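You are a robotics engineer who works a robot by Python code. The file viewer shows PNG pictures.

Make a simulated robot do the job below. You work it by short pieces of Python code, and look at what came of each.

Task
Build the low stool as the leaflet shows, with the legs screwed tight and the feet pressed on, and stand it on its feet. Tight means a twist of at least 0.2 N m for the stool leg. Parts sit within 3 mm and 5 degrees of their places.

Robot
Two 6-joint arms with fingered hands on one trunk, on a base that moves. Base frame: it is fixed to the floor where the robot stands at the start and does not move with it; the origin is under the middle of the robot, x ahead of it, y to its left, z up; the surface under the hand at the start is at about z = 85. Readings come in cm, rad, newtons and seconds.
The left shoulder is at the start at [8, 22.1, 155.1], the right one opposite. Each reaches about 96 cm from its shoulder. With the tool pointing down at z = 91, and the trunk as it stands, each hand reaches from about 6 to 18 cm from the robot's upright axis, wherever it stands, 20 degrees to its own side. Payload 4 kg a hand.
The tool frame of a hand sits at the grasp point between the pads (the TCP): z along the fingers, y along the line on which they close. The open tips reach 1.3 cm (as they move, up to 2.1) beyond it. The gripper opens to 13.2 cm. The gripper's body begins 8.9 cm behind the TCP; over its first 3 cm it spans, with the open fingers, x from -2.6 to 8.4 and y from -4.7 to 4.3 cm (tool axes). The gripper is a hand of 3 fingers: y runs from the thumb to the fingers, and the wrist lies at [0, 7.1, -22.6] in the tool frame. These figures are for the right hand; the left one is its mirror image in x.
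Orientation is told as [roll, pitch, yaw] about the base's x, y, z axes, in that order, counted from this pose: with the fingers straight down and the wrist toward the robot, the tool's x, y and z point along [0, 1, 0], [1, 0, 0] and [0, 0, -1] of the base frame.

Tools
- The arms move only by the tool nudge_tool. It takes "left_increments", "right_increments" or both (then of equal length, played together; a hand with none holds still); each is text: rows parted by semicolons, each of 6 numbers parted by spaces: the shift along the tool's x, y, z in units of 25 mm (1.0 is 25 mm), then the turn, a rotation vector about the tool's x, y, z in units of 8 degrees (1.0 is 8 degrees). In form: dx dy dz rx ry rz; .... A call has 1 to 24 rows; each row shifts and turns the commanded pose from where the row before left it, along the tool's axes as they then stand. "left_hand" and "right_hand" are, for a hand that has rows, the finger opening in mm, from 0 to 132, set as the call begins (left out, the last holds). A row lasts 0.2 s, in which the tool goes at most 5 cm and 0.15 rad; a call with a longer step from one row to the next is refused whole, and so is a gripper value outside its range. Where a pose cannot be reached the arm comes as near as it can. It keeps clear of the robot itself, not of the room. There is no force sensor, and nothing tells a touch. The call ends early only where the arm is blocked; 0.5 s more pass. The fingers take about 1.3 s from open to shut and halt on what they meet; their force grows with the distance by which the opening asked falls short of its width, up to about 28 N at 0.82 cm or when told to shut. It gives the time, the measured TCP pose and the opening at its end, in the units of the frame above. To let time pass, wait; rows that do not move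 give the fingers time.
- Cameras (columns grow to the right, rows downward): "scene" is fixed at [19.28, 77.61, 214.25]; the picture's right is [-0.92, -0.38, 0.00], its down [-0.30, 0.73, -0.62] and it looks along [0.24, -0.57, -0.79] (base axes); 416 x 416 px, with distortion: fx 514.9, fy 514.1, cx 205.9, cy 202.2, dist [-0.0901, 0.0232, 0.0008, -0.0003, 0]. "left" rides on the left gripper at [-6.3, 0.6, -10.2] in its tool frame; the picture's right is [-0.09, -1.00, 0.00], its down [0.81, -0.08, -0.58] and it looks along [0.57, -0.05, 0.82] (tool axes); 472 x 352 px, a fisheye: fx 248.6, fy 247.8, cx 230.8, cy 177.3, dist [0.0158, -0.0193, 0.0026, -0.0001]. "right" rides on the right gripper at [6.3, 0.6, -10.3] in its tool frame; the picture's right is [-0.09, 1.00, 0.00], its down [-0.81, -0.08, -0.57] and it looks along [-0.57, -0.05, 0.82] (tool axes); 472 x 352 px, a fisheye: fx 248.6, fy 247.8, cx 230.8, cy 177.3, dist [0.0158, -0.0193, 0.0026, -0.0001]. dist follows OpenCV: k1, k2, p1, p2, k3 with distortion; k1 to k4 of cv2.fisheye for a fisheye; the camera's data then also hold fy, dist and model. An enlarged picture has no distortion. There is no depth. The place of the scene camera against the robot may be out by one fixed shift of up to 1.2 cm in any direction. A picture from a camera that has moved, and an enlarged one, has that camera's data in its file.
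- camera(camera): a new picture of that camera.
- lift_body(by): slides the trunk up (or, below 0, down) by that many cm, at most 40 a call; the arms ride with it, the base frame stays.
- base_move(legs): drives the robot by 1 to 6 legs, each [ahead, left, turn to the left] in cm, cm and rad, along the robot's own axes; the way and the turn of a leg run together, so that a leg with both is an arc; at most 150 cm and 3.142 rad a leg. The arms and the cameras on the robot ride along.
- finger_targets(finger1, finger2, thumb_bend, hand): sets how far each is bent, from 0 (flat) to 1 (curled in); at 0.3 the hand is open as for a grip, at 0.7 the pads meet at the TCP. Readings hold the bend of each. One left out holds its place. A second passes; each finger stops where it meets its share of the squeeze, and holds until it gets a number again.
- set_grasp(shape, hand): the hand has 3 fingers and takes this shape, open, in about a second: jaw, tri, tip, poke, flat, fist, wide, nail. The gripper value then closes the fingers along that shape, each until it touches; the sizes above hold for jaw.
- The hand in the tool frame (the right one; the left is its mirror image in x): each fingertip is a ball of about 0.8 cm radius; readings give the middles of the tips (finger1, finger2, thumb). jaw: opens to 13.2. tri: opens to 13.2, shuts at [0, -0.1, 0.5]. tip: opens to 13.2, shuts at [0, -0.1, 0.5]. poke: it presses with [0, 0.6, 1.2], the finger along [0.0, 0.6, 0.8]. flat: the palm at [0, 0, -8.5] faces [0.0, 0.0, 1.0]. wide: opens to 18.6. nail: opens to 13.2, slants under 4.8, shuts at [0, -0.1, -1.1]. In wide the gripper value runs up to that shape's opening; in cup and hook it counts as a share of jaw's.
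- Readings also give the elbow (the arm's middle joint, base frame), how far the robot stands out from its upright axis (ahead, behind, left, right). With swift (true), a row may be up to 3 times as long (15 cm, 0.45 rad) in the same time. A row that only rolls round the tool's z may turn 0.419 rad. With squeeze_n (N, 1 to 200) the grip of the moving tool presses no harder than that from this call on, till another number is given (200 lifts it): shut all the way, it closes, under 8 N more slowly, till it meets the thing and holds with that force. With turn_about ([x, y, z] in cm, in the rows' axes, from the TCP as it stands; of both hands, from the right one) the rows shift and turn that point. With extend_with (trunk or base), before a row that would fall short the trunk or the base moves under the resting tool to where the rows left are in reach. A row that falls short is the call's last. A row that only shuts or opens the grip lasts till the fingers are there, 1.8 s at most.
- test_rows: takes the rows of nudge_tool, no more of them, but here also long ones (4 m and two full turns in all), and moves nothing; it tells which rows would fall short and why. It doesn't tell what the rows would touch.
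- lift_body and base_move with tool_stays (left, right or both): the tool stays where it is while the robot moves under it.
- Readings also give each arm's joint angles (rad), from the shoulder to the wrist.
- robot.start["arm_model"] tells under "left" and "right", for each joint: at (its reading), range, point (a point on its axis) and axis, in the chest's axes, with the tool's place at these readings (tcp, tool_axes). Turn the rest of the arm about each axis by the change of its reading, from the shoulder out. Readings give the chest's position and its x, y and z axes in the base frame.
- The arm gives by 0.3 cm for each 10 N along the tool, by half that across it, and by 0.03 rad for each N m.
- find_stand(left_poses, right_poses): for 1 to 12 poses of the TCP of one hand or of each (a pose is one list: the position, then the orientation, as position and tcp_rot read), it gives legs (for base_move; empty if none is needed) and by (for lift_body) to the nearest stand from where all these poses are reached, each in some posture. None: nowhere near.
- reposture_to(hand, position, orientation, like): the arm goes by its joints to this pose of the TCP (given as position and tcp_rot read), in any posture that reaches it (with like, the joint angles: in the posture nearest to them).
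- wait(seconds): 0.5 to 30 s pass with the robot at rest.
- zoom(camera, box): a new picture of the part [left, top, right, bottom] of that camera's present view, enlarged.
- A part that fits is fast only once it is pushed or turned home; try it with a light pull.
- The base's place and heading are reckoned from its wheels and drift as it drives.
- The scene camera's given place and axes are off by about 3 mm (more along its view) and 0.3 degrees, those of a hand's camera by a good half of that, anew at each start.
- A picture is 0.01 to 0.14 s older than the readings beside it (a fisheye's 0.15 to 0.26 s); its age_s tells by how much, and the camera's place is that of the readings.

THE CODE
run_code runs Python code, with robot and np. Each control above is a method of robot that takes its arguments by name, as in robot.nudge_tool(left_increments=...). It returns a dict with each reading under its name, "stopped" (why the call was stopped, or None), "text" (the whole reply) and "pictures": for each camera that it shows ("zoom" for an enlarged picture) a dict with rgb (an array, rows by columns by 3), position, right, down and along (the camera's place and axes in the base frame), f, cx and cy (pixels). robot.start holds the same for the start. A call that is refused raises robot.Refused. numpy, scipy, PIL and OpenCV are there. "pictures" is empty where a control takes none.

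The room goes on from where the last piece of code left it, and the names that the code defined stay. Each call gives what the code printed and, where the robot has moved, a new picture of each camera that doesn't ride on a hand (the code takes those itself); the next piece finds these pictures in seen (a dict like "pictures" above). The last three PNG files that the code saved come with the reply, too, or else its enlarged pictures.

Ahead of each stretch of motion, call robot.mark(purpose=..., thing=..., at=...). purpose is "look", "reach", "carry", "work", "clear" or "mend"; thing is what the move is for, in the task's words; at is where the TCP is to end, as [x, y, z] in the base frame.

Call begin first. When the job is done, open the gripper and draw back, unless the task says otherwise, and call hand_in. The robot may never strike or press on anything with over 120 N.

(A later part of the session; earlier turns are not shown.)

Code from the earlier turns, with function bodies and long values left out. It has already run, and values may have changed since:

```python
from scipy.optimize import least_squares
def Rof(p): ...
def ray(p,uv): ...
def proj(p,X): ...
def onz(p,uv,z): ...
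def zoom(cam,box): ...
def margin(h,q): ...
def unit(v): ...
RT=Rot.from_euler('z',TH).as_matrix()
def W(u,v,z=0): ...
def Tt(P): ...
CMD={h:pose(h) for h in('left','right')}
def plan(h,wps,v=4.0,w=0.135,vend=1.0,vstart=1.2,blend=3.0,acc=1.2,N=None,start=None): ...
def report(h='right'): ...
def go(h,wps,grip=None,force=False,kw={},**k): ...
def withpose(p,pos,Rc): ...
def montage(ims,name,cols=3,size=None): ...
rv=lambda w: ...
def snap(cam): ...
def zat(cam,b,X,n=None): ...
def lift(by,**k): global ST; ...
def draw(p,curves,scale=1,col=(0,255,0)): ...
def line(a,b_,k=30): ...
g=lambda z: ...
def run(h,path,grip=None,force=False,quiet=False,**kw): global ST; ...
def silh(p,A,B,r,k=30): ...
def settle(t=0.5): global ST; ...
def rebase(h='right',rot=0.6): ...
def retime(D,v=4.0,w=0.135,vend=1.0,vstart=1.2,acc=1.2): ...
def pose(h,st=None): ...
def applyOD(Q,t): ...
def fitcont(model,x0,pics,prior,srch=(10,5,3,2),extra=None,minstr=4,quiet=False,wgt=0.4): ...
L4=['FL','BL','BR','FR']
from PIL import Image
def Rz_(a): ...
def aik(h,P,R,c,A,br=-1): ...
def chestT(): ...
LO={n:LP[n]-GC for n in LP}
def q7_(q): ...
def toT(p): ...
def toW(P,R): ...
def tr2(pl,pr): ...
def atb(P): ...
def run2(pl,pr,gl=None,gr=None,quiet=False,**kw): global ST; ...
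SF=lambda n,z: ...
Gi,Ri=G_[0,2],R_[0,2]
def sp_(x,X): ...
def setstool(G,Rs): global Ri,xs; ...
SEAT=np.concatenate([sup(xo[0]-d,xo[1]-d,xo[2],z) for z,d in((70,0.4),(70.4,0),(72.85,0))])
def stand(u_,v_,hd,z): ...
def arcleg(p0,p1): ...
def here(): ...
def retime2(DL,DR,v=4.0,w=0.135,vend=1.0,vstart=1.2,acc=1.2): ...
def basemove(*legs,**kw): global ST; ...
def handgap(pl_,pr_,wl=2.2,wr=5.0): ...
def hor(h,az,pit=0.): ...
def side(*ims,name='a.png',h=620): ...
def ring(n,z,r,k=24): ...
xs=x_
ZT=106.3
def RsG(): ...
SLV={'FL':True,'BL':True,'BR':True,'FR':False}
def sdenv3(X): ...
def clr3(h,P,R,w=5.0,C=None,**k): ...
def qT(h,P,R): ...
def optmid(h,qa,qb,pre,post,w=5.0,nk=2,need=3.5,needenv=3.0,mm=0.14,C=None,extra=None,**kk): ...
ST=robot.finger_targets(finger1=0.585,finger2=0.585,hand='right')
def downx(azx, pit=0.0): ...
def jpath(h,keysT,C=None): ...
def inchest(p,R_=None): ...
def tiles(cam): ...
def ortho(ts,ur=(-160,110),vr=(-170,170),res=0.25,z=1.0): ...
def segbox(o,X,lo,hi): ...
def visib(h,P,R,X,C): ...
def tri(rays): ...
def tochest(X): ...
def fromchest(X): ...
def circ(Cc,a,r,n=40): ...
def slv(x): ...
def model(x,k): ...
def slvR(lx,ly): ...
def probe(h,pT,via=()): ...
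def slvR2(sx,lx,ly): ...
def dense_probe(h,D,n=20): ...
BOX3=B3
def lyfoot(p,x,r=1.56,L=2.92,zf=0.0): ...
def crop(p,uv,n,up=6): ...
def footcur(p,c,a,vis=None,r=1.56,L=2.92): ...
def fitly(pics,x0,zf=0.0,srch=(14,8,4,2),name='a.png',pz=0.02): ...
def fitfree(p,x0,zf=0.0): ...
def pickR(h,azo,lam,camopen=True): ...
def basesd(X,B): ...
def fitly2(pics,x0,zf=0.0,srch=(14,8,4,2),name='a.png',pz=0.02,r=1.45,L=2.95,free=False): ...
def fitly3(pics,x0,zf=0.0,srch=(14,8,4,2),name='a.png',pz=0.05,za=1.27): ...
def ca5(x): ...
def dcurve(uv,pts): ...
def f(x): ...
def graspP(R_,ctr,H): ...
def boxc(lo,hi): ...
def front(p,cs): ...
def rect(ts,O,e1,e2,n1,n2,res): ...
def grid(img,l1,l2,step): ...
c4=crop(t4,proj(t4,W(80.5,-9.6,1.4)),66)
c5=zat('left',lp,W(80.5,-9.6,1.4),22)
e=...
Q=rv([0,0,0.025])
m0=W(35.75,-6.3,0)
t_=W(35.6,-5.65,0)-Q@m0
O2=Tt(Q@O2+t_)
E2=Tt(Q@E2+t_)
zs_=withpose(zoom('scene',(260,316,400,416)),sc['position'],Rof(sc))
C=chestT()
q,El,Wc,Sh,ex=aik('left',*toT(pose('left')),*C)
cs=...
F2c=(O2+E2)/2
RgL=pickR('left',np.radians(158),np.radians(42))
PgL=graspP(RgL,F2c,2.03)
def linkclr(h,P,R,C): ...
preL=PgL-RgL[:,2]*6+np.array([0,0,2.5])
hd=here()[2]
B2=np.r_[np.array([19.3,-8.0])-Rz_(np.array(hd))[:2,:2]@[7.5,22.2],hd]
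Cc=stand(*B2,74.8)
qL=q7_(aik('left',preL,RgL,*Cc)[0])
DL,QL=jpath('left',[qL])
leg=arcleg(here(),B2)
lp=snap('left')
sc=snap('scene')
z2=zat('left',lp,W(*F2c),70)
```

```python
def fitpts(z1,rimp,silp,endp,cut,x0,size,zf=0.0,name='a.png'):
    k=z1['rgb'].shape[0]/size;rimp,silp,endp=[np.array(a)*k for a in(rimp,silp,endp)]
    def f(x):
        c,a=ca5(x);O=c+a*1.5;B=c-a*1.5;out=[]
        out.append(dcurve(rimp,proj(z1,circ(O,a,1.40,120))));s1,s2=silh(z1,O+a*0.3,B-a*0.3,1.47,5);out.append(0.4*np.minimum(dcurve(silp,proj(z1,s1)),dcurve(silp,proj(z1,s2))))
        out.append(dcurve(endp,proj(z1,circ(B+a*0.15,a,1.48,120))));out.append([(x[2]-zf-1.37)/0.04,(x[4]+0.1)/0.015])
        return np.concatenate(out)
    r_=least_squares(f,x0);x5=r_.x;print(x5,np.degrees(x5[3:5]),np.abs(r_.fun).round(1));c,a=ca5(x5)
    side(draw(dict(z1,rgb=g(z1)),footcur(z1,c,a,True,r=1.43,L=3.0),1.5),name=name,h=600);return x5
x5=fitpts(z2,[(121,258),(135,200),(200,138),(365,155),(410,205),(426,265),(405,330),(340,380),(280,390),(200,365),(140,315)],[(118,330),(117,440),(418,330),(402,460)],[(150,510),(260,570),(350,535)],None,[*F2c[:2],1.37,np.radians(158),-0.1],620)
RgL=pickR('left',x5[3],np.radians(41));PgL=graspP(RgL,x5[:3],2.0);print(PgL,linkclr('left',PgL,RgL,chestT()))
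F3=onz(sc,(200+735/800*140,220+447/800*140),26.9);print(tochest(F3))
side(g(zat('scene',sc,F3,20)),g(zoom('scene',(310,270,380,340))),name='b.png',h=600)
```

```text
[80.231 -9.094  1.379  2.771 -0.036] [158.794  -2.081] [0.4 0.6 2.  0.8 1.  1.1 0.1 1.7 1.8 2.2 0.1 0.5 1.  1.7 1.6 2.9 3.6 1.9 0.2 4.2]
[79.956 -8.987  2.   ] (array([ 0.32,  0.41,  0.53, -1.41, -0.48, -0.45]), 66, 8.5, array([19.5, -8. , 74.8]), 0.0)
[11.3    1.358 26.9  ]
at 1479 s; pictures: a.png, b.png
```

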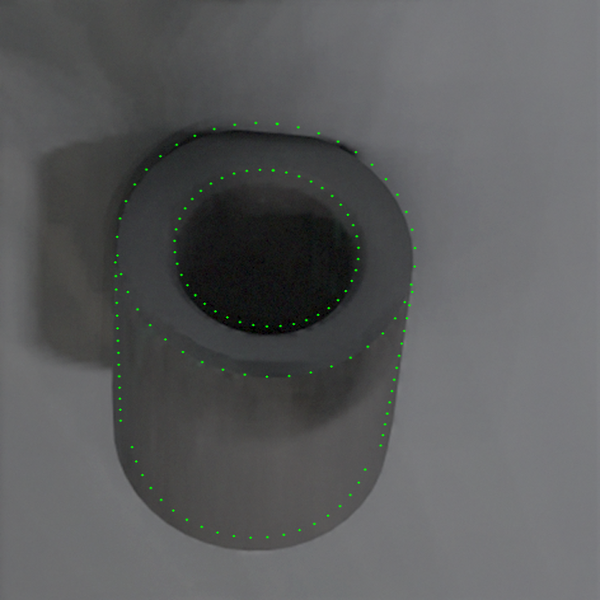

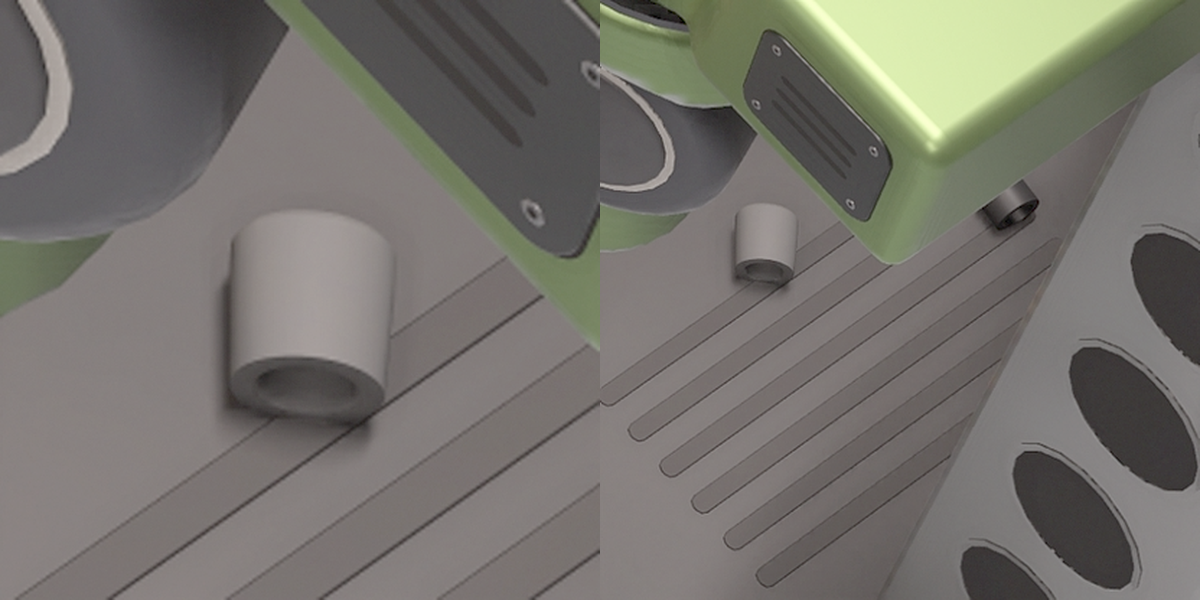

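```python
z3=zat('scene',sc,F3,20)
x3=fitpts(z3,[(230,385),(262,362),(310,356),(360,368),(386,398),(350,416),(300,418),(255,408)],[(232,260),(231,360),(396,270),(388,370)],[(260,217),(315,209),(370,222)],None,[*Tt(F3)[:2],26.87,np.radians(105),-0.1],600,zf=25.5,name='c.png')
F3C=tochest(W(*x3[:3]));F3A=x3[3]-here()[2];print(F3C,np.degrees(F3A))
Pg_=PgL-RgL[:,2]*0.15+np.array([0,0,-0.1])
go('left',[toW(Pg_-RgL[:,2]*2.5+np.array([0,0,0.6]),RgL),toW(Pg_,RgL)],grip=50,v=2.0,vend=0.4,blend=1.5,acc=0.6);settle();report('left')
lp=snap('left');z2b=zat('left',lp,W(*x5[:3]),100);c,a=ca5(x5)
side(g(lp),draw(dict(z2b,rgb=g(z2b)),footcur(z2b,c,a,True,r=1.43,L=3.0),1.3),name='a.png',h=620)
```

```text
[ 15.04  -28.848  26.873   2.014  -0.086] [115.407  -4.908] [1.1 1.1 0.7 0.4 0.1 0.  0.6 1.2 0.5 0.8 0.8 1.  0.6 1.9 1.6 0.1 1. ]
[10.983  1.155 26.873] 136.67355260576926
left t=1480.5 tab [79.946 -8.924  2.11 ] yaw_t -111.1 err [0.081 0.028 0.097] [-0.007 -0.005  0.002] w 4.92 chest z 74.82 stopped: None
left t=1481.0 tab [79.829 -8.914  2.09 ] yaw_t -111.2 err [-0.035  0.037  0.077] [-0.007 -0.003  0.001] w 4.96 chest z 74.82 stopped: None
at 1481 s; pictures: scene, c.png, a.png
```

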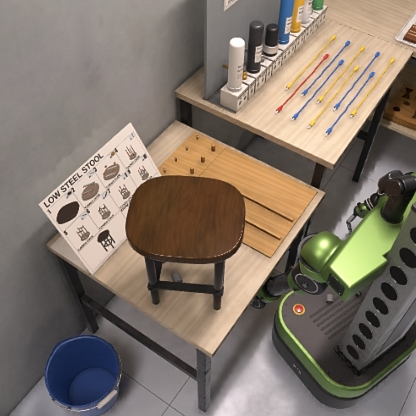

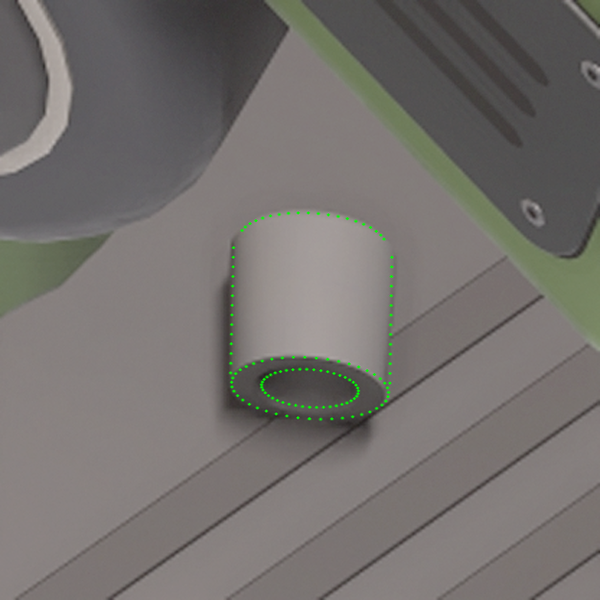

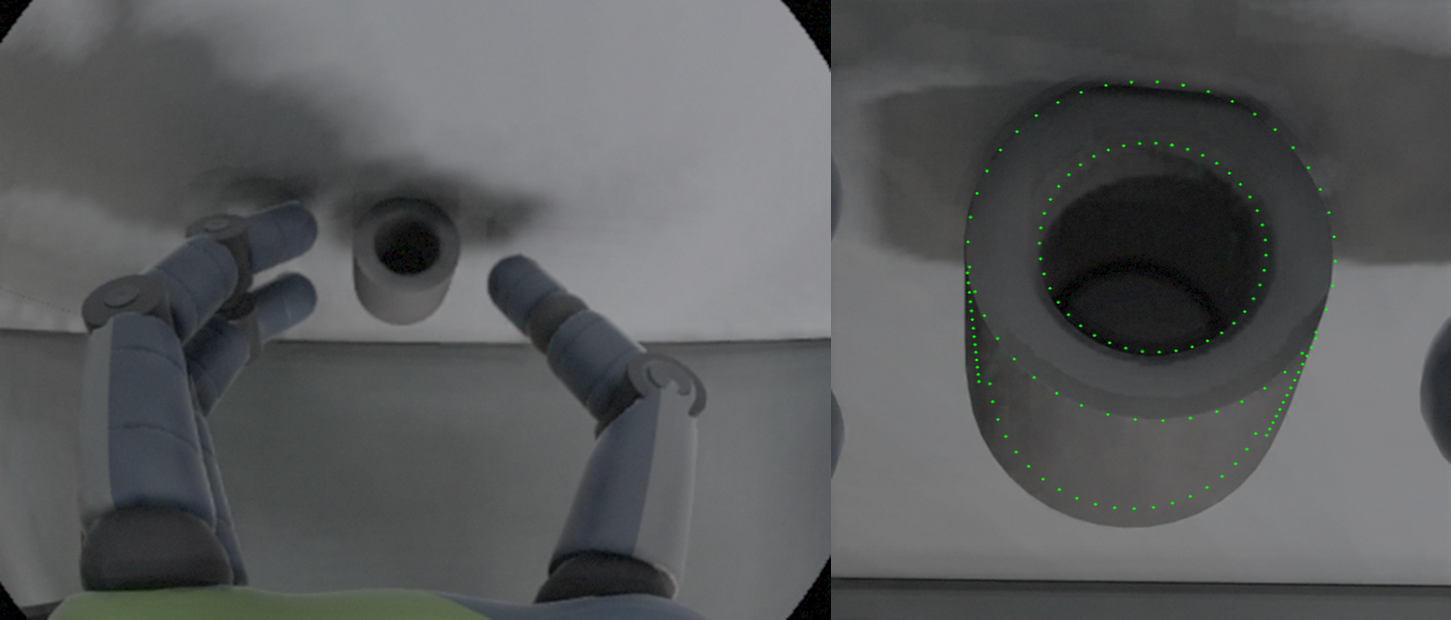

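```python
c=toT(CMD['left']);p=toW(c[0]+np.array([0.12,-0.07,-0.04]),c[1])
run('left',[p]*6,grip=0,squeeze_n=14);print(ST['left_fingertips'],ST['left_bend'])
robot.mark(purpose='carry',thing='foot, out from under the table',at=atb(W(*(c[0]+[-14,4,14]))))
go('left',[toW(c[0]+np.array([-1,0.3,3.]),c[1]),toW(c[0]+np.array([-14,3,14.]),c[1])],vstart=0.6);settle();report('left');print(ST['left_fingertips'],ST['right_fingertips'])
lp=snap('left');rp=snap('right');zL=withpose(zoom('left',(170,85,290,205)),lp['position'],Rof(lp));zR=withpose(zoom('right',(180,85,300,205)),rp['position'],Rof(rp));side(g(zL),g(zR),name='a.png',h=700)
```

```text
left t=1482.8 tab [80.093 -9.122  2.   ] yaw_t -111.1 err [ 0.109 -0.1    0.027] [-0.011 -0.004  0.003] w 2.78 chest z 74.8 stopped: None
[[-1.13, 2.51, 0.28], [1.19, 2.07, 0.53], [-0.09, -1.63, 0.18]] [0.6, 0.62, 0.64]
left t=1485.1 tab [65.652 -5.803 15.94 ] yaw_t -111.1 err [-0.213  0.149 -0.073] [-0.003 -0.005  0.003] w 2.33 chest z 74.81 stopped: None
left t=1485.6 tab [65.663 -5.768 15.96 ] yaw_t -111.1 err [-0.202  0.183 -0.053] [-0.003 -0.005  0.003] w 2.33 chest z 74.81 stopped: None
[[-1.2, 2.26, 0.46], [1.19, 1.9, 0.37], [-0.02, -1.73, 0.39]] [[1.3, 2.3, 0.42], [-1.2, 1.99, 0.62], [-0.02, -1.83, 0.39]]
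at 1486 s; pictures: scene, a.png
```

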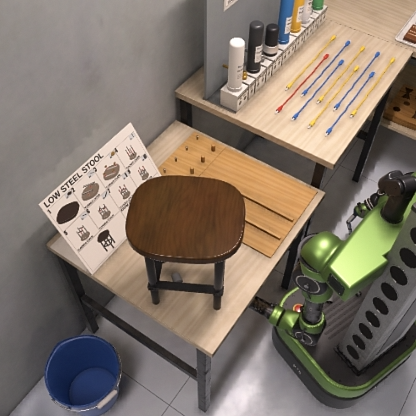

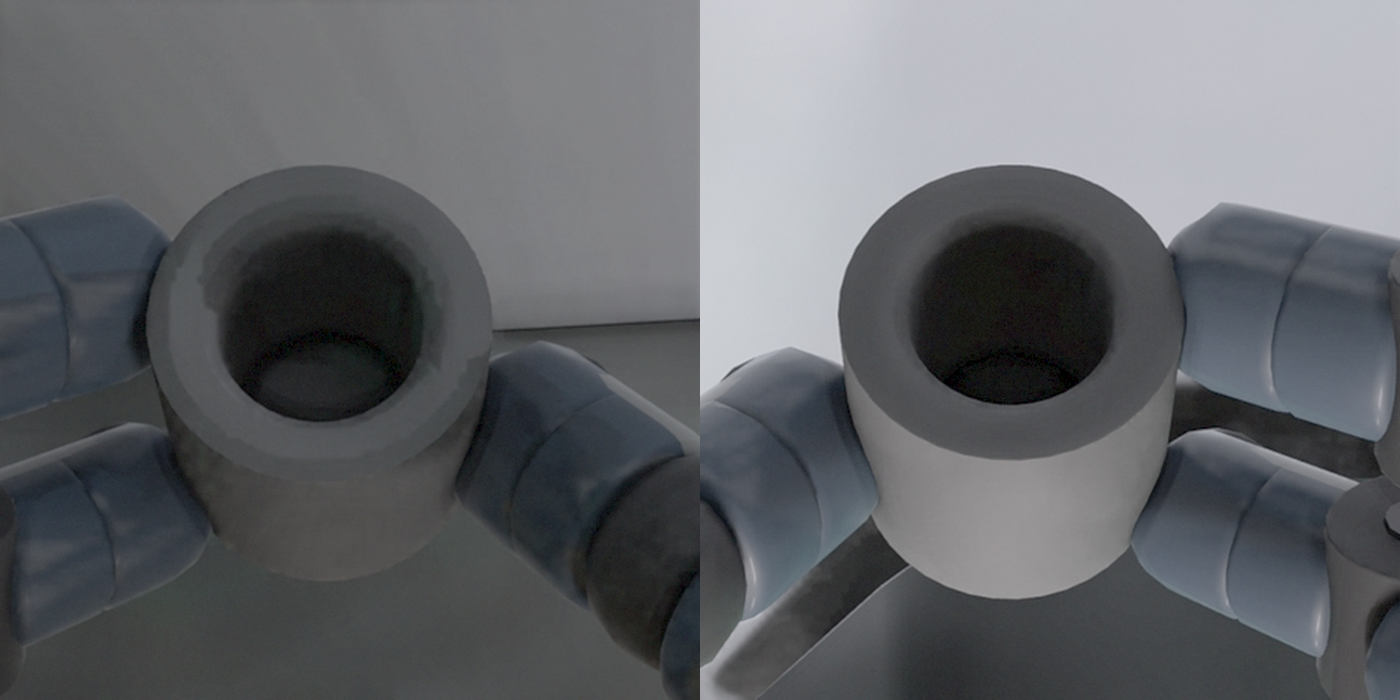

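```python
def footcur2(p,c,a,L=2.95,ro=1.40,rb=1.53):
    O=c+a*L/2;B=c-a*L/2;v=p['position']-c;e1=unit(v-a*(v@a));e2=np.cross(a,e1)
    t=np.linspace(-np.pi,np.pi,60);t2=np.linspace(-0.9,0.9,20);f=lambda Cc,rr,t:Cc+rr*(np.cos(t)[:,None]*e1+np.sin(t)[:,None]*e2)
    return [f(O,ro,t),f(B+a*0.17,rb,t2)]
def footinhand(h,x0,z=None):
    if z is None: bp=snap(h);z=withpose(zoom(h,(170,85,290,205) if h=='left' else (180,85,300,205)),bp['position'],Rof(bp))
    P,R=pose(h);sg=1 if h=='right' else -1
    ca=lambda x:(P+R@x[:3],R@unit(np.array([sg*np.cos(x[3]),x[4],-np.sin(x[3])])))
    model=lambda x,k:footcur2(z,*ca(x))
    x=fitcont(model,np.array(x0,float),[z],np.array([.3,.3,.3,.15,.1]),srch=(24,14,8,4,2),minstr=1.2);print(h,'foot in hand',x[:3],'elev %.1f'%np.degrees(x[3]),'side %.1f'%np.degrees(x[4]))
    return x,draw(dict(z,rgb=g(z)),model(x,0),1.4)
xFL_,i1=footinhand('left',[-0.2,0.1,0.9,0.62,0],zL);xFR_,i2=footinhand('right',[0.2,0.1,0.9,0.52,0],zR);side(i1,i2,name='a.png',h=660)
def okq(h,P,R,C):
    q,El,Wc,Sh,ex=aik(h,np.array(P,float),R,*C);m=margin(h,q7_(q))-ex;e=(El-C[0])@C[1]
    col=np.hypot(max(e[0]+7,-22-e[0],0),max(abs(e[1])-9,0));return min(m,(col-11.5)*0.05+0.1)
rad=np.radians
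keysL=[[((37.5,13.5,72),a,-36) for a in(10,20,30)],[((40.1,18,z),a,0) for a in(-60,-45,-30,-15) for z in(90,)],[((36.2,21.3,90),a,0) for a in(-60,-45,-30,-15)],[((36.2,21.3,76),a,-12) for a in(-60,-45,-30,-15)],[((37.5,13.5,81),a,-18) for a in(-45,-30,-15,0)]]
keysR=[[((37.5,-1.5,72),a,-30) for a in(0,15,30,45)],[((47,4.6,90),a,0) for a in(15,30,45,60)],[((29.3,8,90),a,0) for a in(15,30,45,60)],[((29.3,8,64),a,0) for a in(0,12,25)],[((29.3,8,77.5),a,0) for a in(0,12,25)],[((37.5,-1.5,80),a,-9) for a in(10,25,40)]]
out=[]
for cz in(110,115,120):
  for hd in rad([-20,-10,0,10]):
    for u in(-30,-24,-18,-12):
      for v in(0,6,12,18,24):
        C=stand(u,v,hd,cz);ms=[max(okq(h,P,hor(h,rad(a),rad(p_)),C) for P,a,p_ in ks) for h,K in(('left',keysL),('right',keysR)) for ks in K];out.append((min(ms),cz,round(np.degrees(hd)),u,v,np.round(ms,2)))
out.sort(key=lambda t:-t[0])
for o in out[:14]:print(round(o[0],2),*o[1:])
```

```text
fit {0: (78, 0.22)}
left foot in hand [-0.275  0.272  0.666] elev 40.0 side 4.0
fit {0: (80, 0.18)}
right foot in hand [0.146 0.286 0.84 ] elev 32.7 side 3.9
0.66 120 -10 -30 18 [0.76 0.84 0.71 0.73 0.82 0.89 0.98 0.66 0.75 0.66 0.88]
0.65 120 -10 -30 0 [0.65 0.75 0.67 0.67 0.68 0.94 1.19 0.73 0.72 0.65 0.93]
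0.62 120 -10 -30 12 [0.72 0.71 0.62 0.62 0.73 0.85 1.09 0.7  0.85 0.63 0.83]
0.6 115 -10 -30 18 [0.81 0.73 0.6  0.73 0.74 0.91 0.96 0.64 0.76 0.64 0.9 ]
0.6 120 -10 -30 24 [0.83 0.87 0.72 0.73 0.85 0.93 0.87 0.6  0.76 0.64 0.81]
0.59 120 -10 -30 6 [0.7  0.72 0.61 0.59 0.65 0.95 1.2  0.69 0.82 0.64 0.84]
0.59 115 -10 -30 12 [0.74 0.69 0.61 0.59 0.68 0.86 1.06 0.63 0.73 0.62 0.84]
0.59 120 -20 -30 24 [0.75 0.74 0.6  0.59 0.74 0.97 0.89 0.72 0.81 0.67 0.84]
0.59 120 -20 -30 18 [0.69 0.73 0.6  0.59 0.69 1.   0.99 0.68 0.82 0.77 0.96]
0.57 120 0 -30 0 [0.76 0.83 0.74 0.74 0.81 0.83 1.13 0.73 0.75 0.57 0.83]
0.56 115 0 -30 0 [0.79 0.75 0.65 0.71 0.72 0.85 1.04 0.69 0.65 0.56 0.84]
0.56 110 0 -30 0 [0.7  0.66 0.56 0.67 0.62 0.79 0.95 0.61 0.59 0.57 0.76]
0.56 115 -10 -30 0 [0.68 0.64 0.56 0.64 0.61 0.94 1.22 0.72 0.74 0.64 0.93]
0.54 120 -20 -30 12 [0.6  0.65 0.55 0.54 0.67 0.95 1.08 0.8  0.77 0.73 0.93]
at 1486 s; pictures: a.png
```

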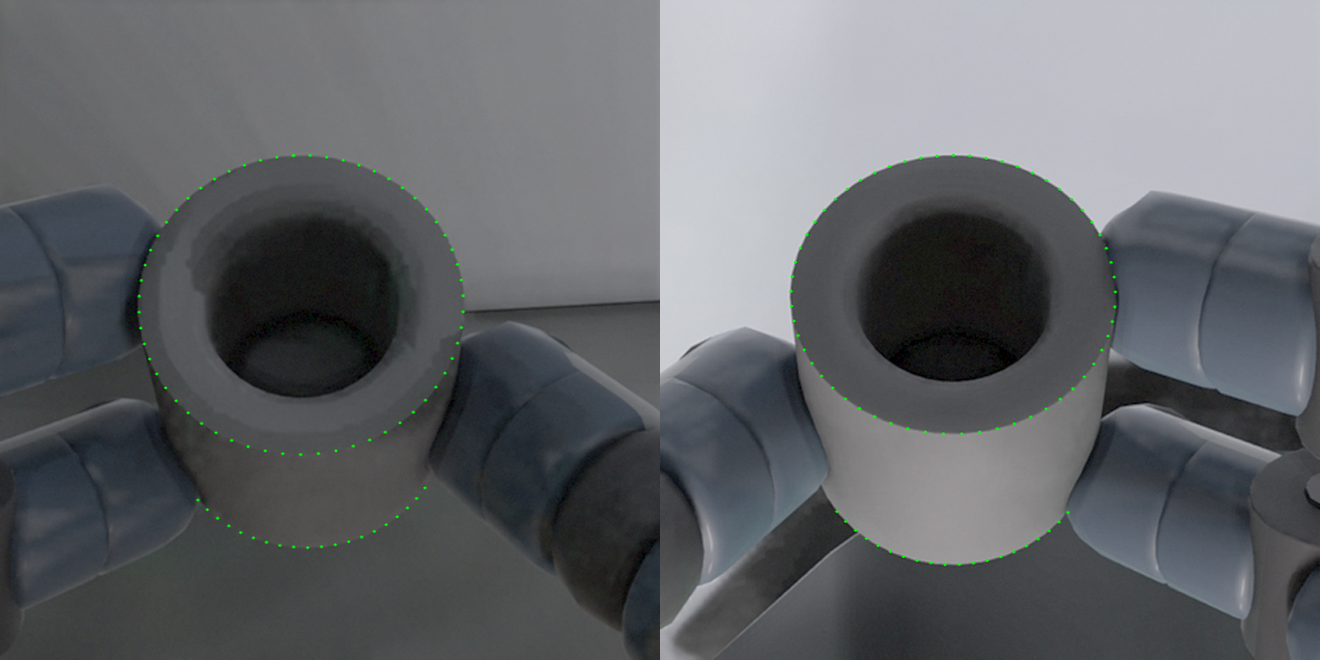

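```python
B0=here();Bm=np.r_[B0[:2]+40*np.array([-np.cos(B0[2]),-np.sin(B0[2])])+[1,5],B0[2]];B3_=np.array([-29,12,rad(-10)])
def sweep(Bs,n=8):
    rel={h:((toT(CMD[h])[0]-np.r_[B0[:2],0])@Rz_(np.array(B0[2])),Rz_(np.array(B0[2])).T@toT(CMD[h])[1]) for h in CMD};cz=chestT()[0][2]
    for a,b_ in zip(Bs[:-1],Bs[1:]):
        print([min(clr3(h,np.r_[B[:2],0]+Rz_(np.array(B[2]))@rel[h][0],Rz_(np.array(B[2]))@rel[h][1],2.5,stand(*B,cz))[1] for h in CMD) for B in [a+(b_-a)*t for t in np.linspace(0,1,n)]])
    B=Bs[-1];print({h:(np.r_[B[:2],0]+Rz_(np.array(B[2]))@rel[h][0]).round(1) for h in CMD})
sweep([B0,Bm,B3_])
robot.mark(purpose='carry',thing='two feet, to the table',at=atb(W(37.5,-1.5,72)))
basemove(arcleg(B0,Bm),arcleg(Bm,B3_));print(ST['left_width'],ST['right_width'])
lift(40.0);settle();rebase('left');rebase('right');report('left');print(ST['left_joint angles'],ST['right_joint angles'],ST['stands out'])
```

```text
[4.7, 9.6, 10.8, 10.8, 10.8, 10.8, 9.6, 9.7]
[9.7, 6.6, 4.9, 4.8, 5.3, 6.0, 8.7, 10.8]
{'left': array([27.4, 43.6, 16. ]), 'right': array([ -2.8, -33.8,  12.8])}
right t=1489.5 tab [ -3.516 -33.54   12.67 ] yaw_t -161.5 err [-0.057  0.087 -0.145] [-0.    -0.004 -0.002] w 2.26 chest z 74.87 stopped: None
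left t=1489.5 tab [26.836 43.788 15.89 ] yaw_t -100.2 err [-0.262  0.121 -0.182] [ 0.001  0.    -0.001] w 2.33 chest z 74.87 stopped: None
base [-29.444  12.274  -0.178] chest axes: [[0.9022, -0.4314, -0.0013], [0.4314, 0.9022, 0.0004], [0.001, -0.0009, 1.0]]
2.33 2.26
right t=1495.0 tab [ -3.544 -33.589  52.58 ] yaw_t -161.5 err [-0.085  0.037 -0.235] [-0.    -0.004 -0.002] w 2.26 chest z 114.54 stopped: None
left t=1495.5 tab [26.998 43.916 55.9  ] yaw_t -100.1 err [0. 0. 0.] [0. 0. 0.] w 2.33 chest z 114.54 stopped: None
[0.412, -0.222, 0.0, 1.78, -0.599, -0.761, -1.443] [0.915, 0.119, 0.0, 1.368, 0.827, -1.854, 2.042] [52.6, 29.0, 47.2, 61.9]
at 1495 s; pictures: scene
```

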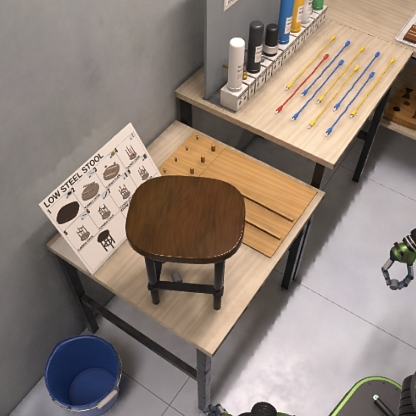

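```python
def footaxis(h,x): sg=1 if h=='right' else -1;return unit(np.array([sg*np.cos(x[3]),x[4],-np.sin(x[3])]))
def align(a,b_): v=np.cross(a,b_);return rv(unit(v)*np.arctan2(np.linalg.norm(v),a@b_)) if np.linalg.norm(v)>1e-9 else np.eye(3)
def placepose(h,x,spot,az,dz=0.0):
    R_=hor(h,az,-x[3]);R_=align(R_@footaxis(h,x),np.array([0,0,1.]))@R_;return np.r_[spot[:2],70+1.475+dz]-R_@x[:3],R_
SB=np.array([37.5,13.5]);SFr=np.array([37.5,-1.5])
pL=placepose('left',xFL_,SB,rad(22));pR=placepose('right',xFR_,SFr,rad(25));print(pL[0],pR[0])
for h,p_ in(('left',pL),('right',pR)): print([ (p_[0]+p_[1]@np.array(t))[2].round(2) for t in ST[h+'_fingertips']],clr3(h,*p_,w=4.2),qT(h,*p_).round(2))
preL=(pL[0]+np.array([-6,-2,6.]),pL[1]);preR=(pR[0]+np.array([-6,-2,6.]),pR[1])
qa=np.array(ST['left_joint angles']);qb=qT('left',*preL);kL=optmid('left',qa,qb,[],[qb],w=2.5,needenv=5,need=5)
qa=np.array(ST['right_joint angles']);qb=qT('right',*preR);kR=optmid('right',qa,qb,[],[qb],w=2.5,needenv=5,need=5)
DL,QL=jpath('left',kL);DR,QR=jpath('right',kR)
for i in list(range(0,300,30))+[299]: print(i,Tt(DL[i][0]).round(1),clr3('left',*toT(DL[i]),2.5),'|',Tt(DR[i][0]).round(1),clr3('right',*toT(DR[i]),2.5),round(handgap(DL[i],DR[i]),1) if False else '')
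pl,pr=retime2(DL,DR,w=0.145); print(len(pl),tr2(pl,pr)[:200])
```

```text
[36.97  12.977 71.673] [36.658 -1.553 71.786]
[np.float64(72.45), np.float64(70.66), np.float64(71.32)] (1.5, -0.2, 0.76) [-0.33  0.13  0.    1.8  -0.1  -0.94  2.12]
[np.float64(72.81), np.float64(70.62), np.float64(71.44)] (10.0, -0.5, 0.56) [-0.08  0.28  0.    1.54  1.04 -1.45  0.69]
0 [27.  43.9 55.9] (26.8, 12.7, 0.8) | [ -3.6 -33.6  52.6] (56.7, 28.4, 0.16) 
30 [32.8 41.9 64.2] (20.5, 7.1, 0.71) | [ -0.3 -33.1  52.6] (56.7, 25.4, 0.18) 
60 [36.4 39.6 72.1] (16.8, 5.1, 0.64) | [  3.6 -32.4  53.5] (53.2, 22.3, 0.21) 
90 [37.9 37.3 77.9] (13.9, 4.8, 0.59) | [  8.  -31.1  55.1] (48.9, 17.6, 0.23) 
120 [37.9 34.8 80.8] (12.0, 6.4, 0.55) | [ 13.5 -29.5  58.5] (43.8, 12.9, 0.25) 
150 [37.  31.3 82. ] (9.4, 6.0, 0.52) | [ 21.6 -27.6  67. ] (36.5, 9.0, 0.26) 
180 [35.5 27.8 81.4] (7.7, 6.2, 0.5) | [ 27.5 -23.5  75.3] (29.2, 5.0, 0.28) 
210 [33.7 25.  79.1] (6.2, 5.3, 0.49) | [ 30.  -18.6  78. ] (24.2, 5.1, 0.3) 
240 [32.5 21.7 77.8] (5.0, 5.0, 0.49) | [ 31.4 -13.5  79.3] (19.7, 5.4, 0.33) 
270 [31.8 16.8 77.4] (5.1, 5.7, 0.5) | [31.7 -8.3 79.4] (16.6, 5.4, 0.36) 
299 [31.  11.  77.7] (7.7, 6.1, 0.52) | [30.6 -3.6 77.8] (14.9, 4.4, 0.4) 
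29 every row is in reach
left fingertips at the last pose, as now bent (base frame): [[35.0, 3.5, 78.6], [33.6, 3.2, 76.7], [34.7, -0.5, 77.4]]
right fingertips at the last pose, as now bent (base frame)
at 1495 s; pictures: scene
```

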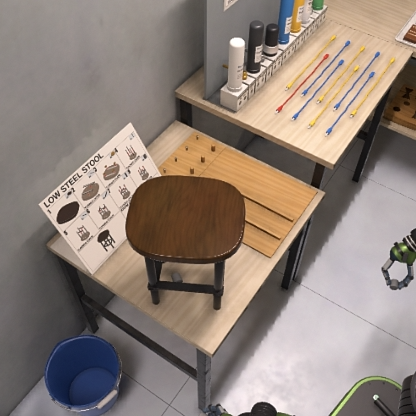

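```python
print(min(handgap(toT(a),toT(b_),2.5,2.5) for a,b_ in zip(pl,pr)),handgap(pL,pR,4.2,4.2))
robot.mark(purpose='carry',thing='two feet, to stand on the table',at=atb(W(*pR[0])))
run2(pl,pr);settle();print(ST['left_width'],ST['right_width'])
lp=snap('left');rp=snap('right');sc=snap('scene')
edge=[line(W(32.2,-42,70),W(32.2,31,70),120),line(W(32.2,31,70),W(80,31,70),80)]
def curves4(p,x=None):
    x=xs if x is None else x;cs=[];Rs,G=rv(x[3:6])@Ri,x[:3]
    for n in L4:
        cs+=silh(p,sp_(x,SF(n,75))[0],sp_(x,SF(n,93.4))[0],1.24,24)+[sp_(x,ring(n,93.4,1.24))]
        r=1.25 if SLV[n] else 0.79;cs+=silh(p,sp_(x,SF(n,97))[0],sp_(x,SF(n,ZT))[0],r,14)+[sp_(x,ring(n,ZT,r))]
    return cs+[sp_(x,SEAT[:120])]
Image.fromarray(np.hstack([draw(dict(p,rgb=g(p)),curves4(p)+edge,1.8) for p in(lp,rp)])).save('a.png')
zS=withpose(zoom('scene',(110,160,310,360)),sc['position'],Rof(sc));Image.fromarray(draw(dict(zS,rgb=g(zS)),curves4(zS)+edge+[W(*toT(pose(h))[0])[None]+0*edge[0][:2] for h in CMD],2.2)).save('b.png')
```

```text
4.504684109043268 4.165084002817187
left t=1503.3 tab [31.007 10.994 77.82 ] yaw_t 112.0 err [ 0.016 -0.019  0.149] [-0.004  0.001  0.   ] w 2.32 chest z 114.48 stopped: None
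right t=1503.3 tab [30.813 -3.69  77.91 ] yaw_t -65.3 err [ 0.165 -0.105  0.154] [ 0.001 -0.001 -0.007] w 2.3 chest z 114.48 stopped: None
2.32 2.3
at 1504 s; pictures: scene, a.png, b.png
```

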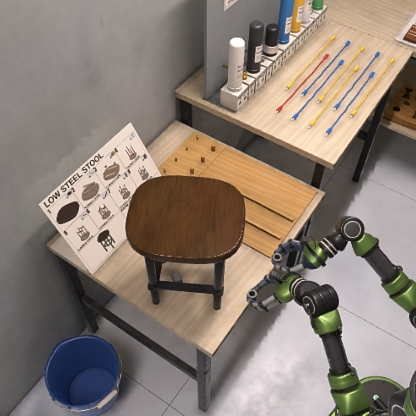

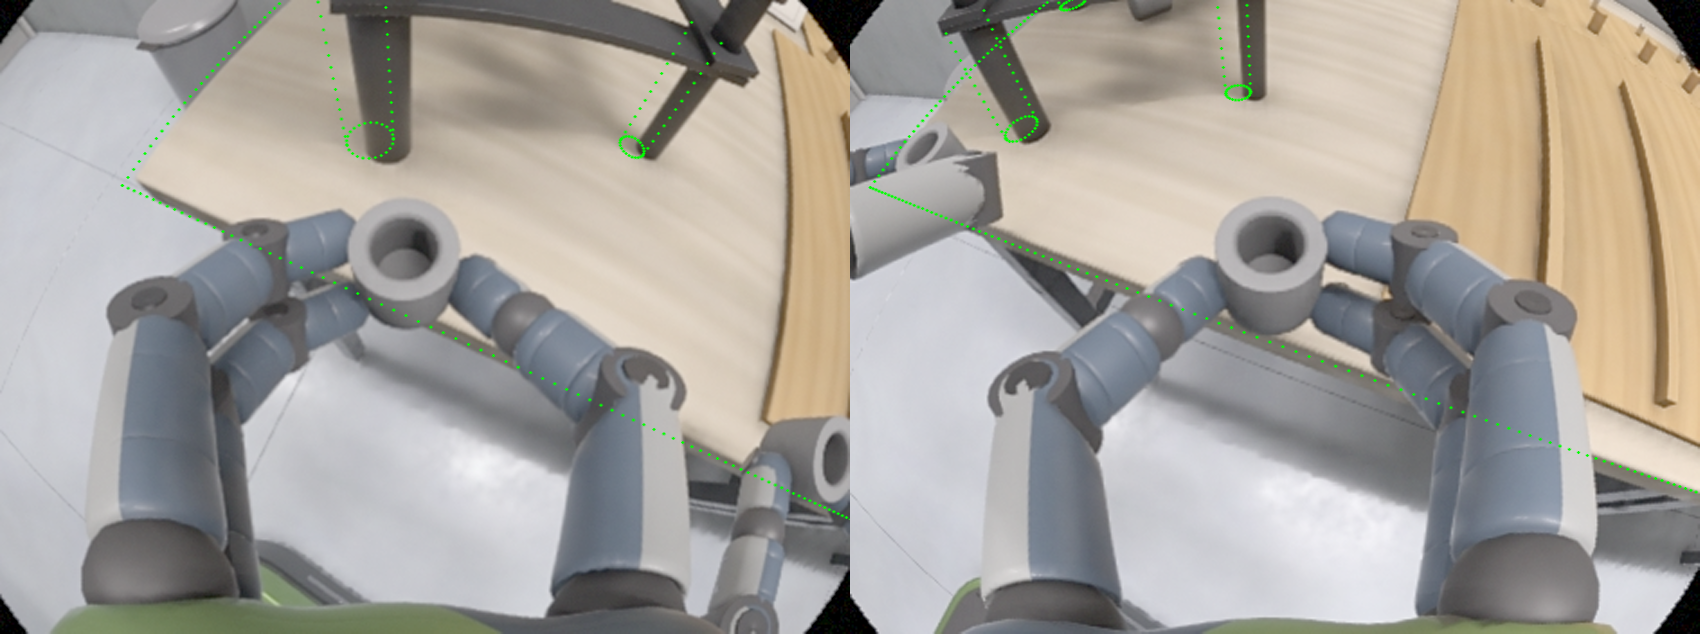

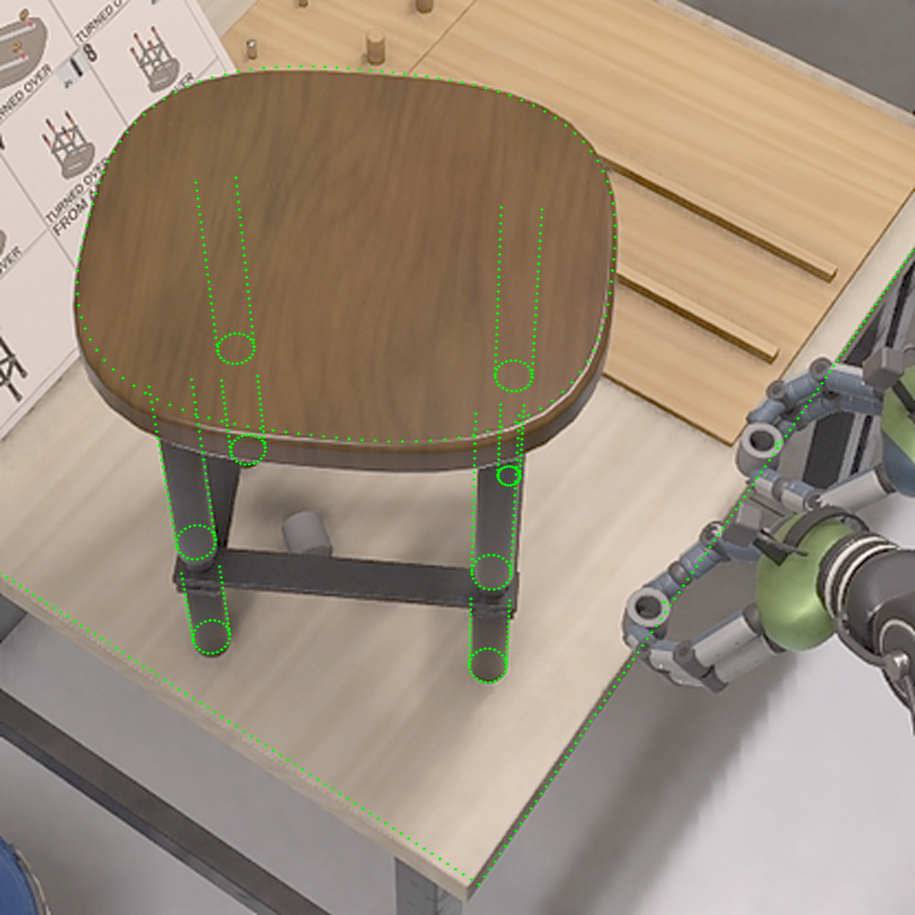

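```python
def upright(cu,cv,yaw,z=95.6):
    # yaw: azimuth of the FR->FL direction
    d0=unit(np.r_[LO['FL']-LO['FR'],0]);e0=unit(np.r_[LO['BR']-LO['FR'],0]);d=np.array([np.cos(yaw),np.sin(yaw),0]);e=np.array([-np.sin(yaw),np.cos(yaw),0])
    return np.array([cu,cv,z]),np.c_[d,e,[0,0,-1.]]@np.c_[d0,e0,[0,0,1.]].T
def planar():
    Rs,G=RsG();d=Rs@np.r_[LO['FL']-LO['FR'],0];return np.array([G[0],G[1],np.arctan2(d[1],d[0])])
print(np.linalg.det(upright(0,0,0)[1]),planar())
def legsil(p,G,Rs,n,z0,z1,r): return silh(p,W(*(G+Rs@SF(n,z0))),W(*(G+Rs@SF(n,z1))),r,max(8,int((z1-z0)*2.5)))
def nearring(p,Cc,a,r,half=1.3,n=20):
    v=p['position']-Cc;e1=unit(v-a*(v@a));t=np.linspace(-half,half,n);return Cc+r*(np.cos(t)[:,None]*e1+np.sin(t)[:,None]*np.cross(a,e1))
Zu=np.array([0,0,1.])
def mS(x,k):
    G,Rs=upright(*x[:3],x[3]);return [(G+SEAT[:120]@Rs.T)@RT.T]+legsil(zS,G,Rs,'BL',99.5,106,1.25)+legsil(zS,G,Rs,'BR',99.5,106,1.25)+legsil(zS,G,Rs,'BR',84,92,1.24)+[nearring(zS,W(*(G+Rs@SF(n,ZT))),Zu,1.25) for n in('BL','BR')]
xp=fitcont(mS,np.r_[planar(),95.65],[zS],np.array([.5,.5,.03,.1]),srch=(8,5,3,2),minstr=3);print(xp);setstool(*upright(*xp[:3]));Rs,G=RsG()
zl=withpose(zoom('left',(130,0,440,130)),lp['position'],Rof(lp));zl1=zat('left',lp,W(*(G+Rs@SF('BR',104))),90);zl2=zat('left',lp,W(*(G+Rs@SF('FR',104))),90);zr1=zat('right',rp,W(*(G+Rs@SF('BR',104))),90);zr2=zat('right',rp,W(*(G+Rs@SF('FR',104))),90)
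pics=[zl1,zl2,zr1,zr2,lp,rp];ctr=W(40,10,0)
def odx(x,cs): Q=rv([0,0,x[2]]);return [(c-ctr)@Q.T+ctr+W(x[0],x[1],0) for c in cs]
def mH(x,k):
    p=pics[k]
    if k<4:
        n,r=(('BR',1.25),('FR',0.79))[k%2];cs=legsil(p,G,Rs,n,101,106,r)+[nearring(p,W(*(G+Rs@SF(n,ZT)))+Zu*(0.1 if n=='FR' else 0),Zu,r)]
    elif k==4: cs=[line(W(x[3],28,70),W(x[3],19,70),25),line(W(x[3],11,70),W(x[3],8.5,70),10),line(W(x[3],2,70),W(x[3],-3,70),15)]
    else: cs=[line(W(x[3],12,70),W(x[3],3,70),30),line(W(x[3],-13,70),W(x[3],-22,70),25)]
    return odx(x,cs)
xo=fitcont(mH,np.array([-0.3,-1.0,0,32.5]),pics,np.array([1,1,.02,.3]),srch=(20,10,5,3,2),minstr=3);print(xo)
montage([draw(dict(p,rgb=g(p)),mH(xo,k),472/p['rgb'].shape[1]) for k,p in enumerate(pics)],'a.png',size=472,cols=3)
```

```text
0.9999987997831739 [52.014 15.625  0.478]
fit {0: (257, 0.47)}
[51.925 15.78   0.494 95.664]
fit {0: (44, 1.17), 1: (42, 0.21), 2: (31, 0.62), 3: (43, 0.64), 4: (40, 0.26), 5: (41, 0.08)}
[ 0.211 -1.029 -0.007 32.448]
at 1504 s; pictures: a.png
```

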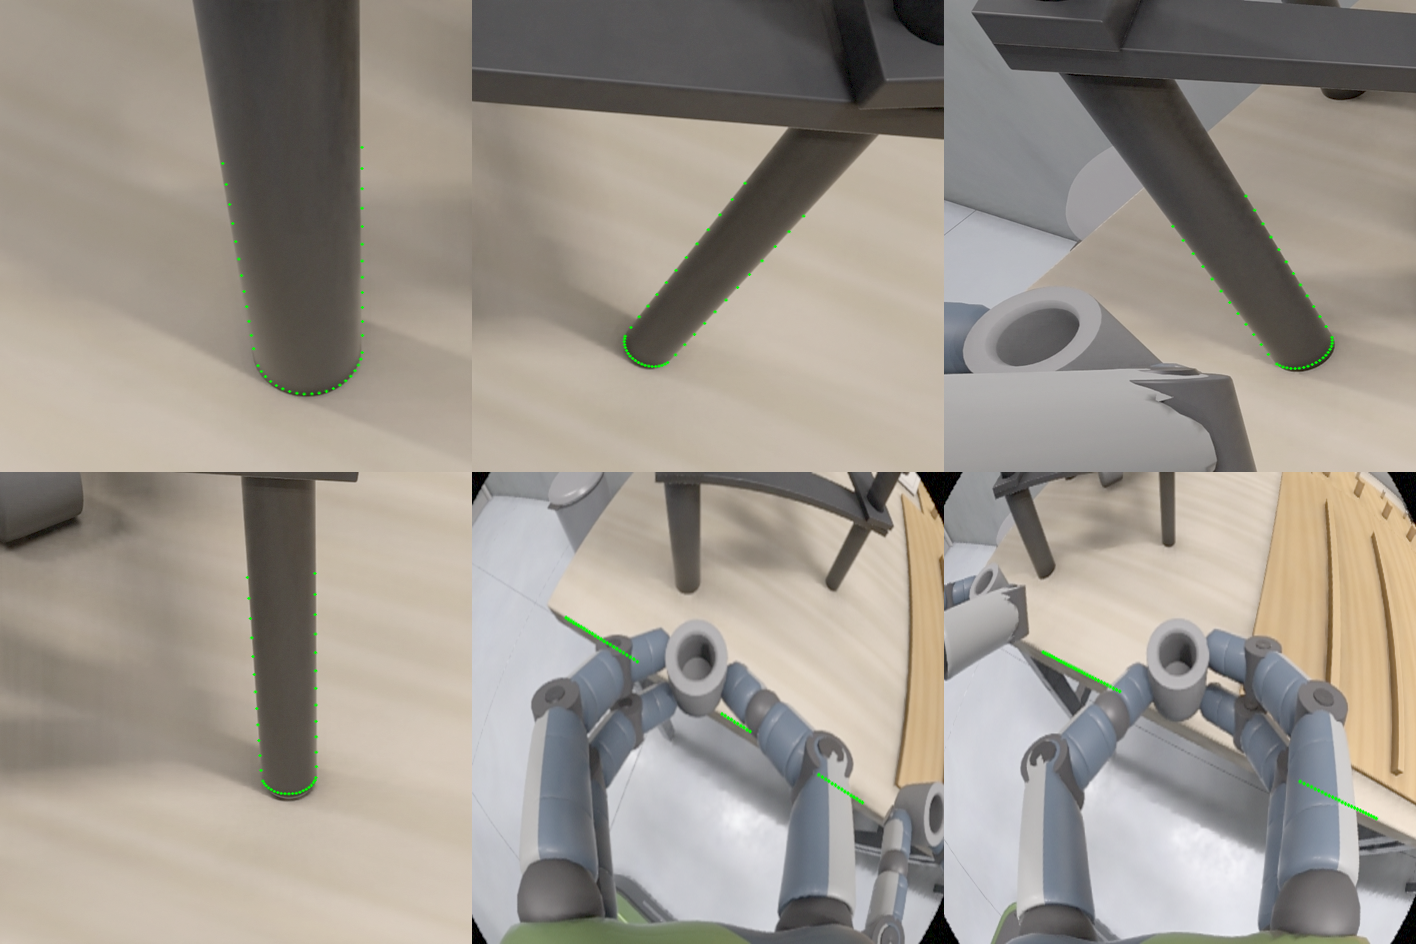

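```python
Qm=rv([0,0,-xo[2]]);applyOD(Qm,ctr-Qm@(ctr+W(xo[0],xo[1],0)));print(here());BOX3[0]=([32.4,-42.3,67],[101,31.2,70.0])
xFL_,i1=footinhand('left',xFL_);xFR_,i2=footinhand('right',xFR_)
SB=np.array([37.6,13.2]);SFr=np.array([37.6,-1.8])
pL=placepose('left',xFL_,SB,rad(24),0.45);pR=placepose('right',xFR_,SFr,rad(25),0.45)
print(clr3('left',*pL,w=4.0))
def both(wl,wr,gl=None,gr=None,kw={},**k):
    pl=plan('left',wl,**k);pr=plan('right',wr,**k);n=max(len(pl),len(pr));run2(plan('left',wl,N=n,**k),plan('right',wr,N=n,**k),gl=gl,gr=gr,**kw)
up=np.array([0,0,1.])
both([toW(pL[0]+[-0.8,-0.3,2.5],pL[1]),toW(*pL)],[toW(pR[0]+[-0.8,-0.3,2.5],pR[1]),toW(*pR)],v=2.5,vend=0.4,acc=0.6,blend=1.5);settle()
lp=snap('left');rp=snap('right');sc=snap('scene')
def footW(h,x): P,R=pose(h);return P+R@x[:3],R@footaxis(h,x)
for h,x_ in(('left',xFL_),('right',xFR_)): print(h,[Tt(v).round(3) for v in footW(h,x_)])
pa=zat('right',rp,footW('left',xFL_)[0],70);pb=zat('left',lp,footW('right',xFR_)[0],70);pc=zat('scene',sc,(footW('left',xFL_)[0]+footW('right',xFR_)[0])/2,64)
side(*[draw(dict(p,rgb=g(p)),footcur2(p,*footW('left',xFL_))+footcur2(p,*footW('right',xFR_)),1.3) for p in(pa,pb,pc)],name='a.png',h=600)
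Image.fromarray(np.hstack([g(lp),g(rp)])).resize((1700,634),Image.LANCZOS).save('b.png')
```

```text
[-29.469  12.764  -0.171]
fit {0: (80, 0.2)}
left foot in hand [-0.293  0.266  0.684] elev 41.6 side 3.8
fit {0: (78, 0.07)}
right foot in hand [0.174 0.291 0.845] elev 33.8 side 3.8
(1.6, 0.3, 0.79)
left t=1505.5 tab [37.02  12.531 72.29 ] yaw_t 113.9 err [-0.049 -0.125  0.148] [ 0.003  0.001 -0.002] w 2.32 chest z 114.69 stopped: None
right t=1505.5 tab [36.964 -1.823 72.4  ] yaw_t -65.2 err [0.219 0.032 0.169] [-0.003 -0.006 -0.002] w 2.3 chest z 114.69 stopped: None
left [array([37.556, 13.128, 72.042]), array([0., 0., 1.])]
right [array([37.804, -1.786, 72.089]), array([-0.006,  0.003,  1.   ])]
at 1506 s; pictures: scene, a.png, b.png
```

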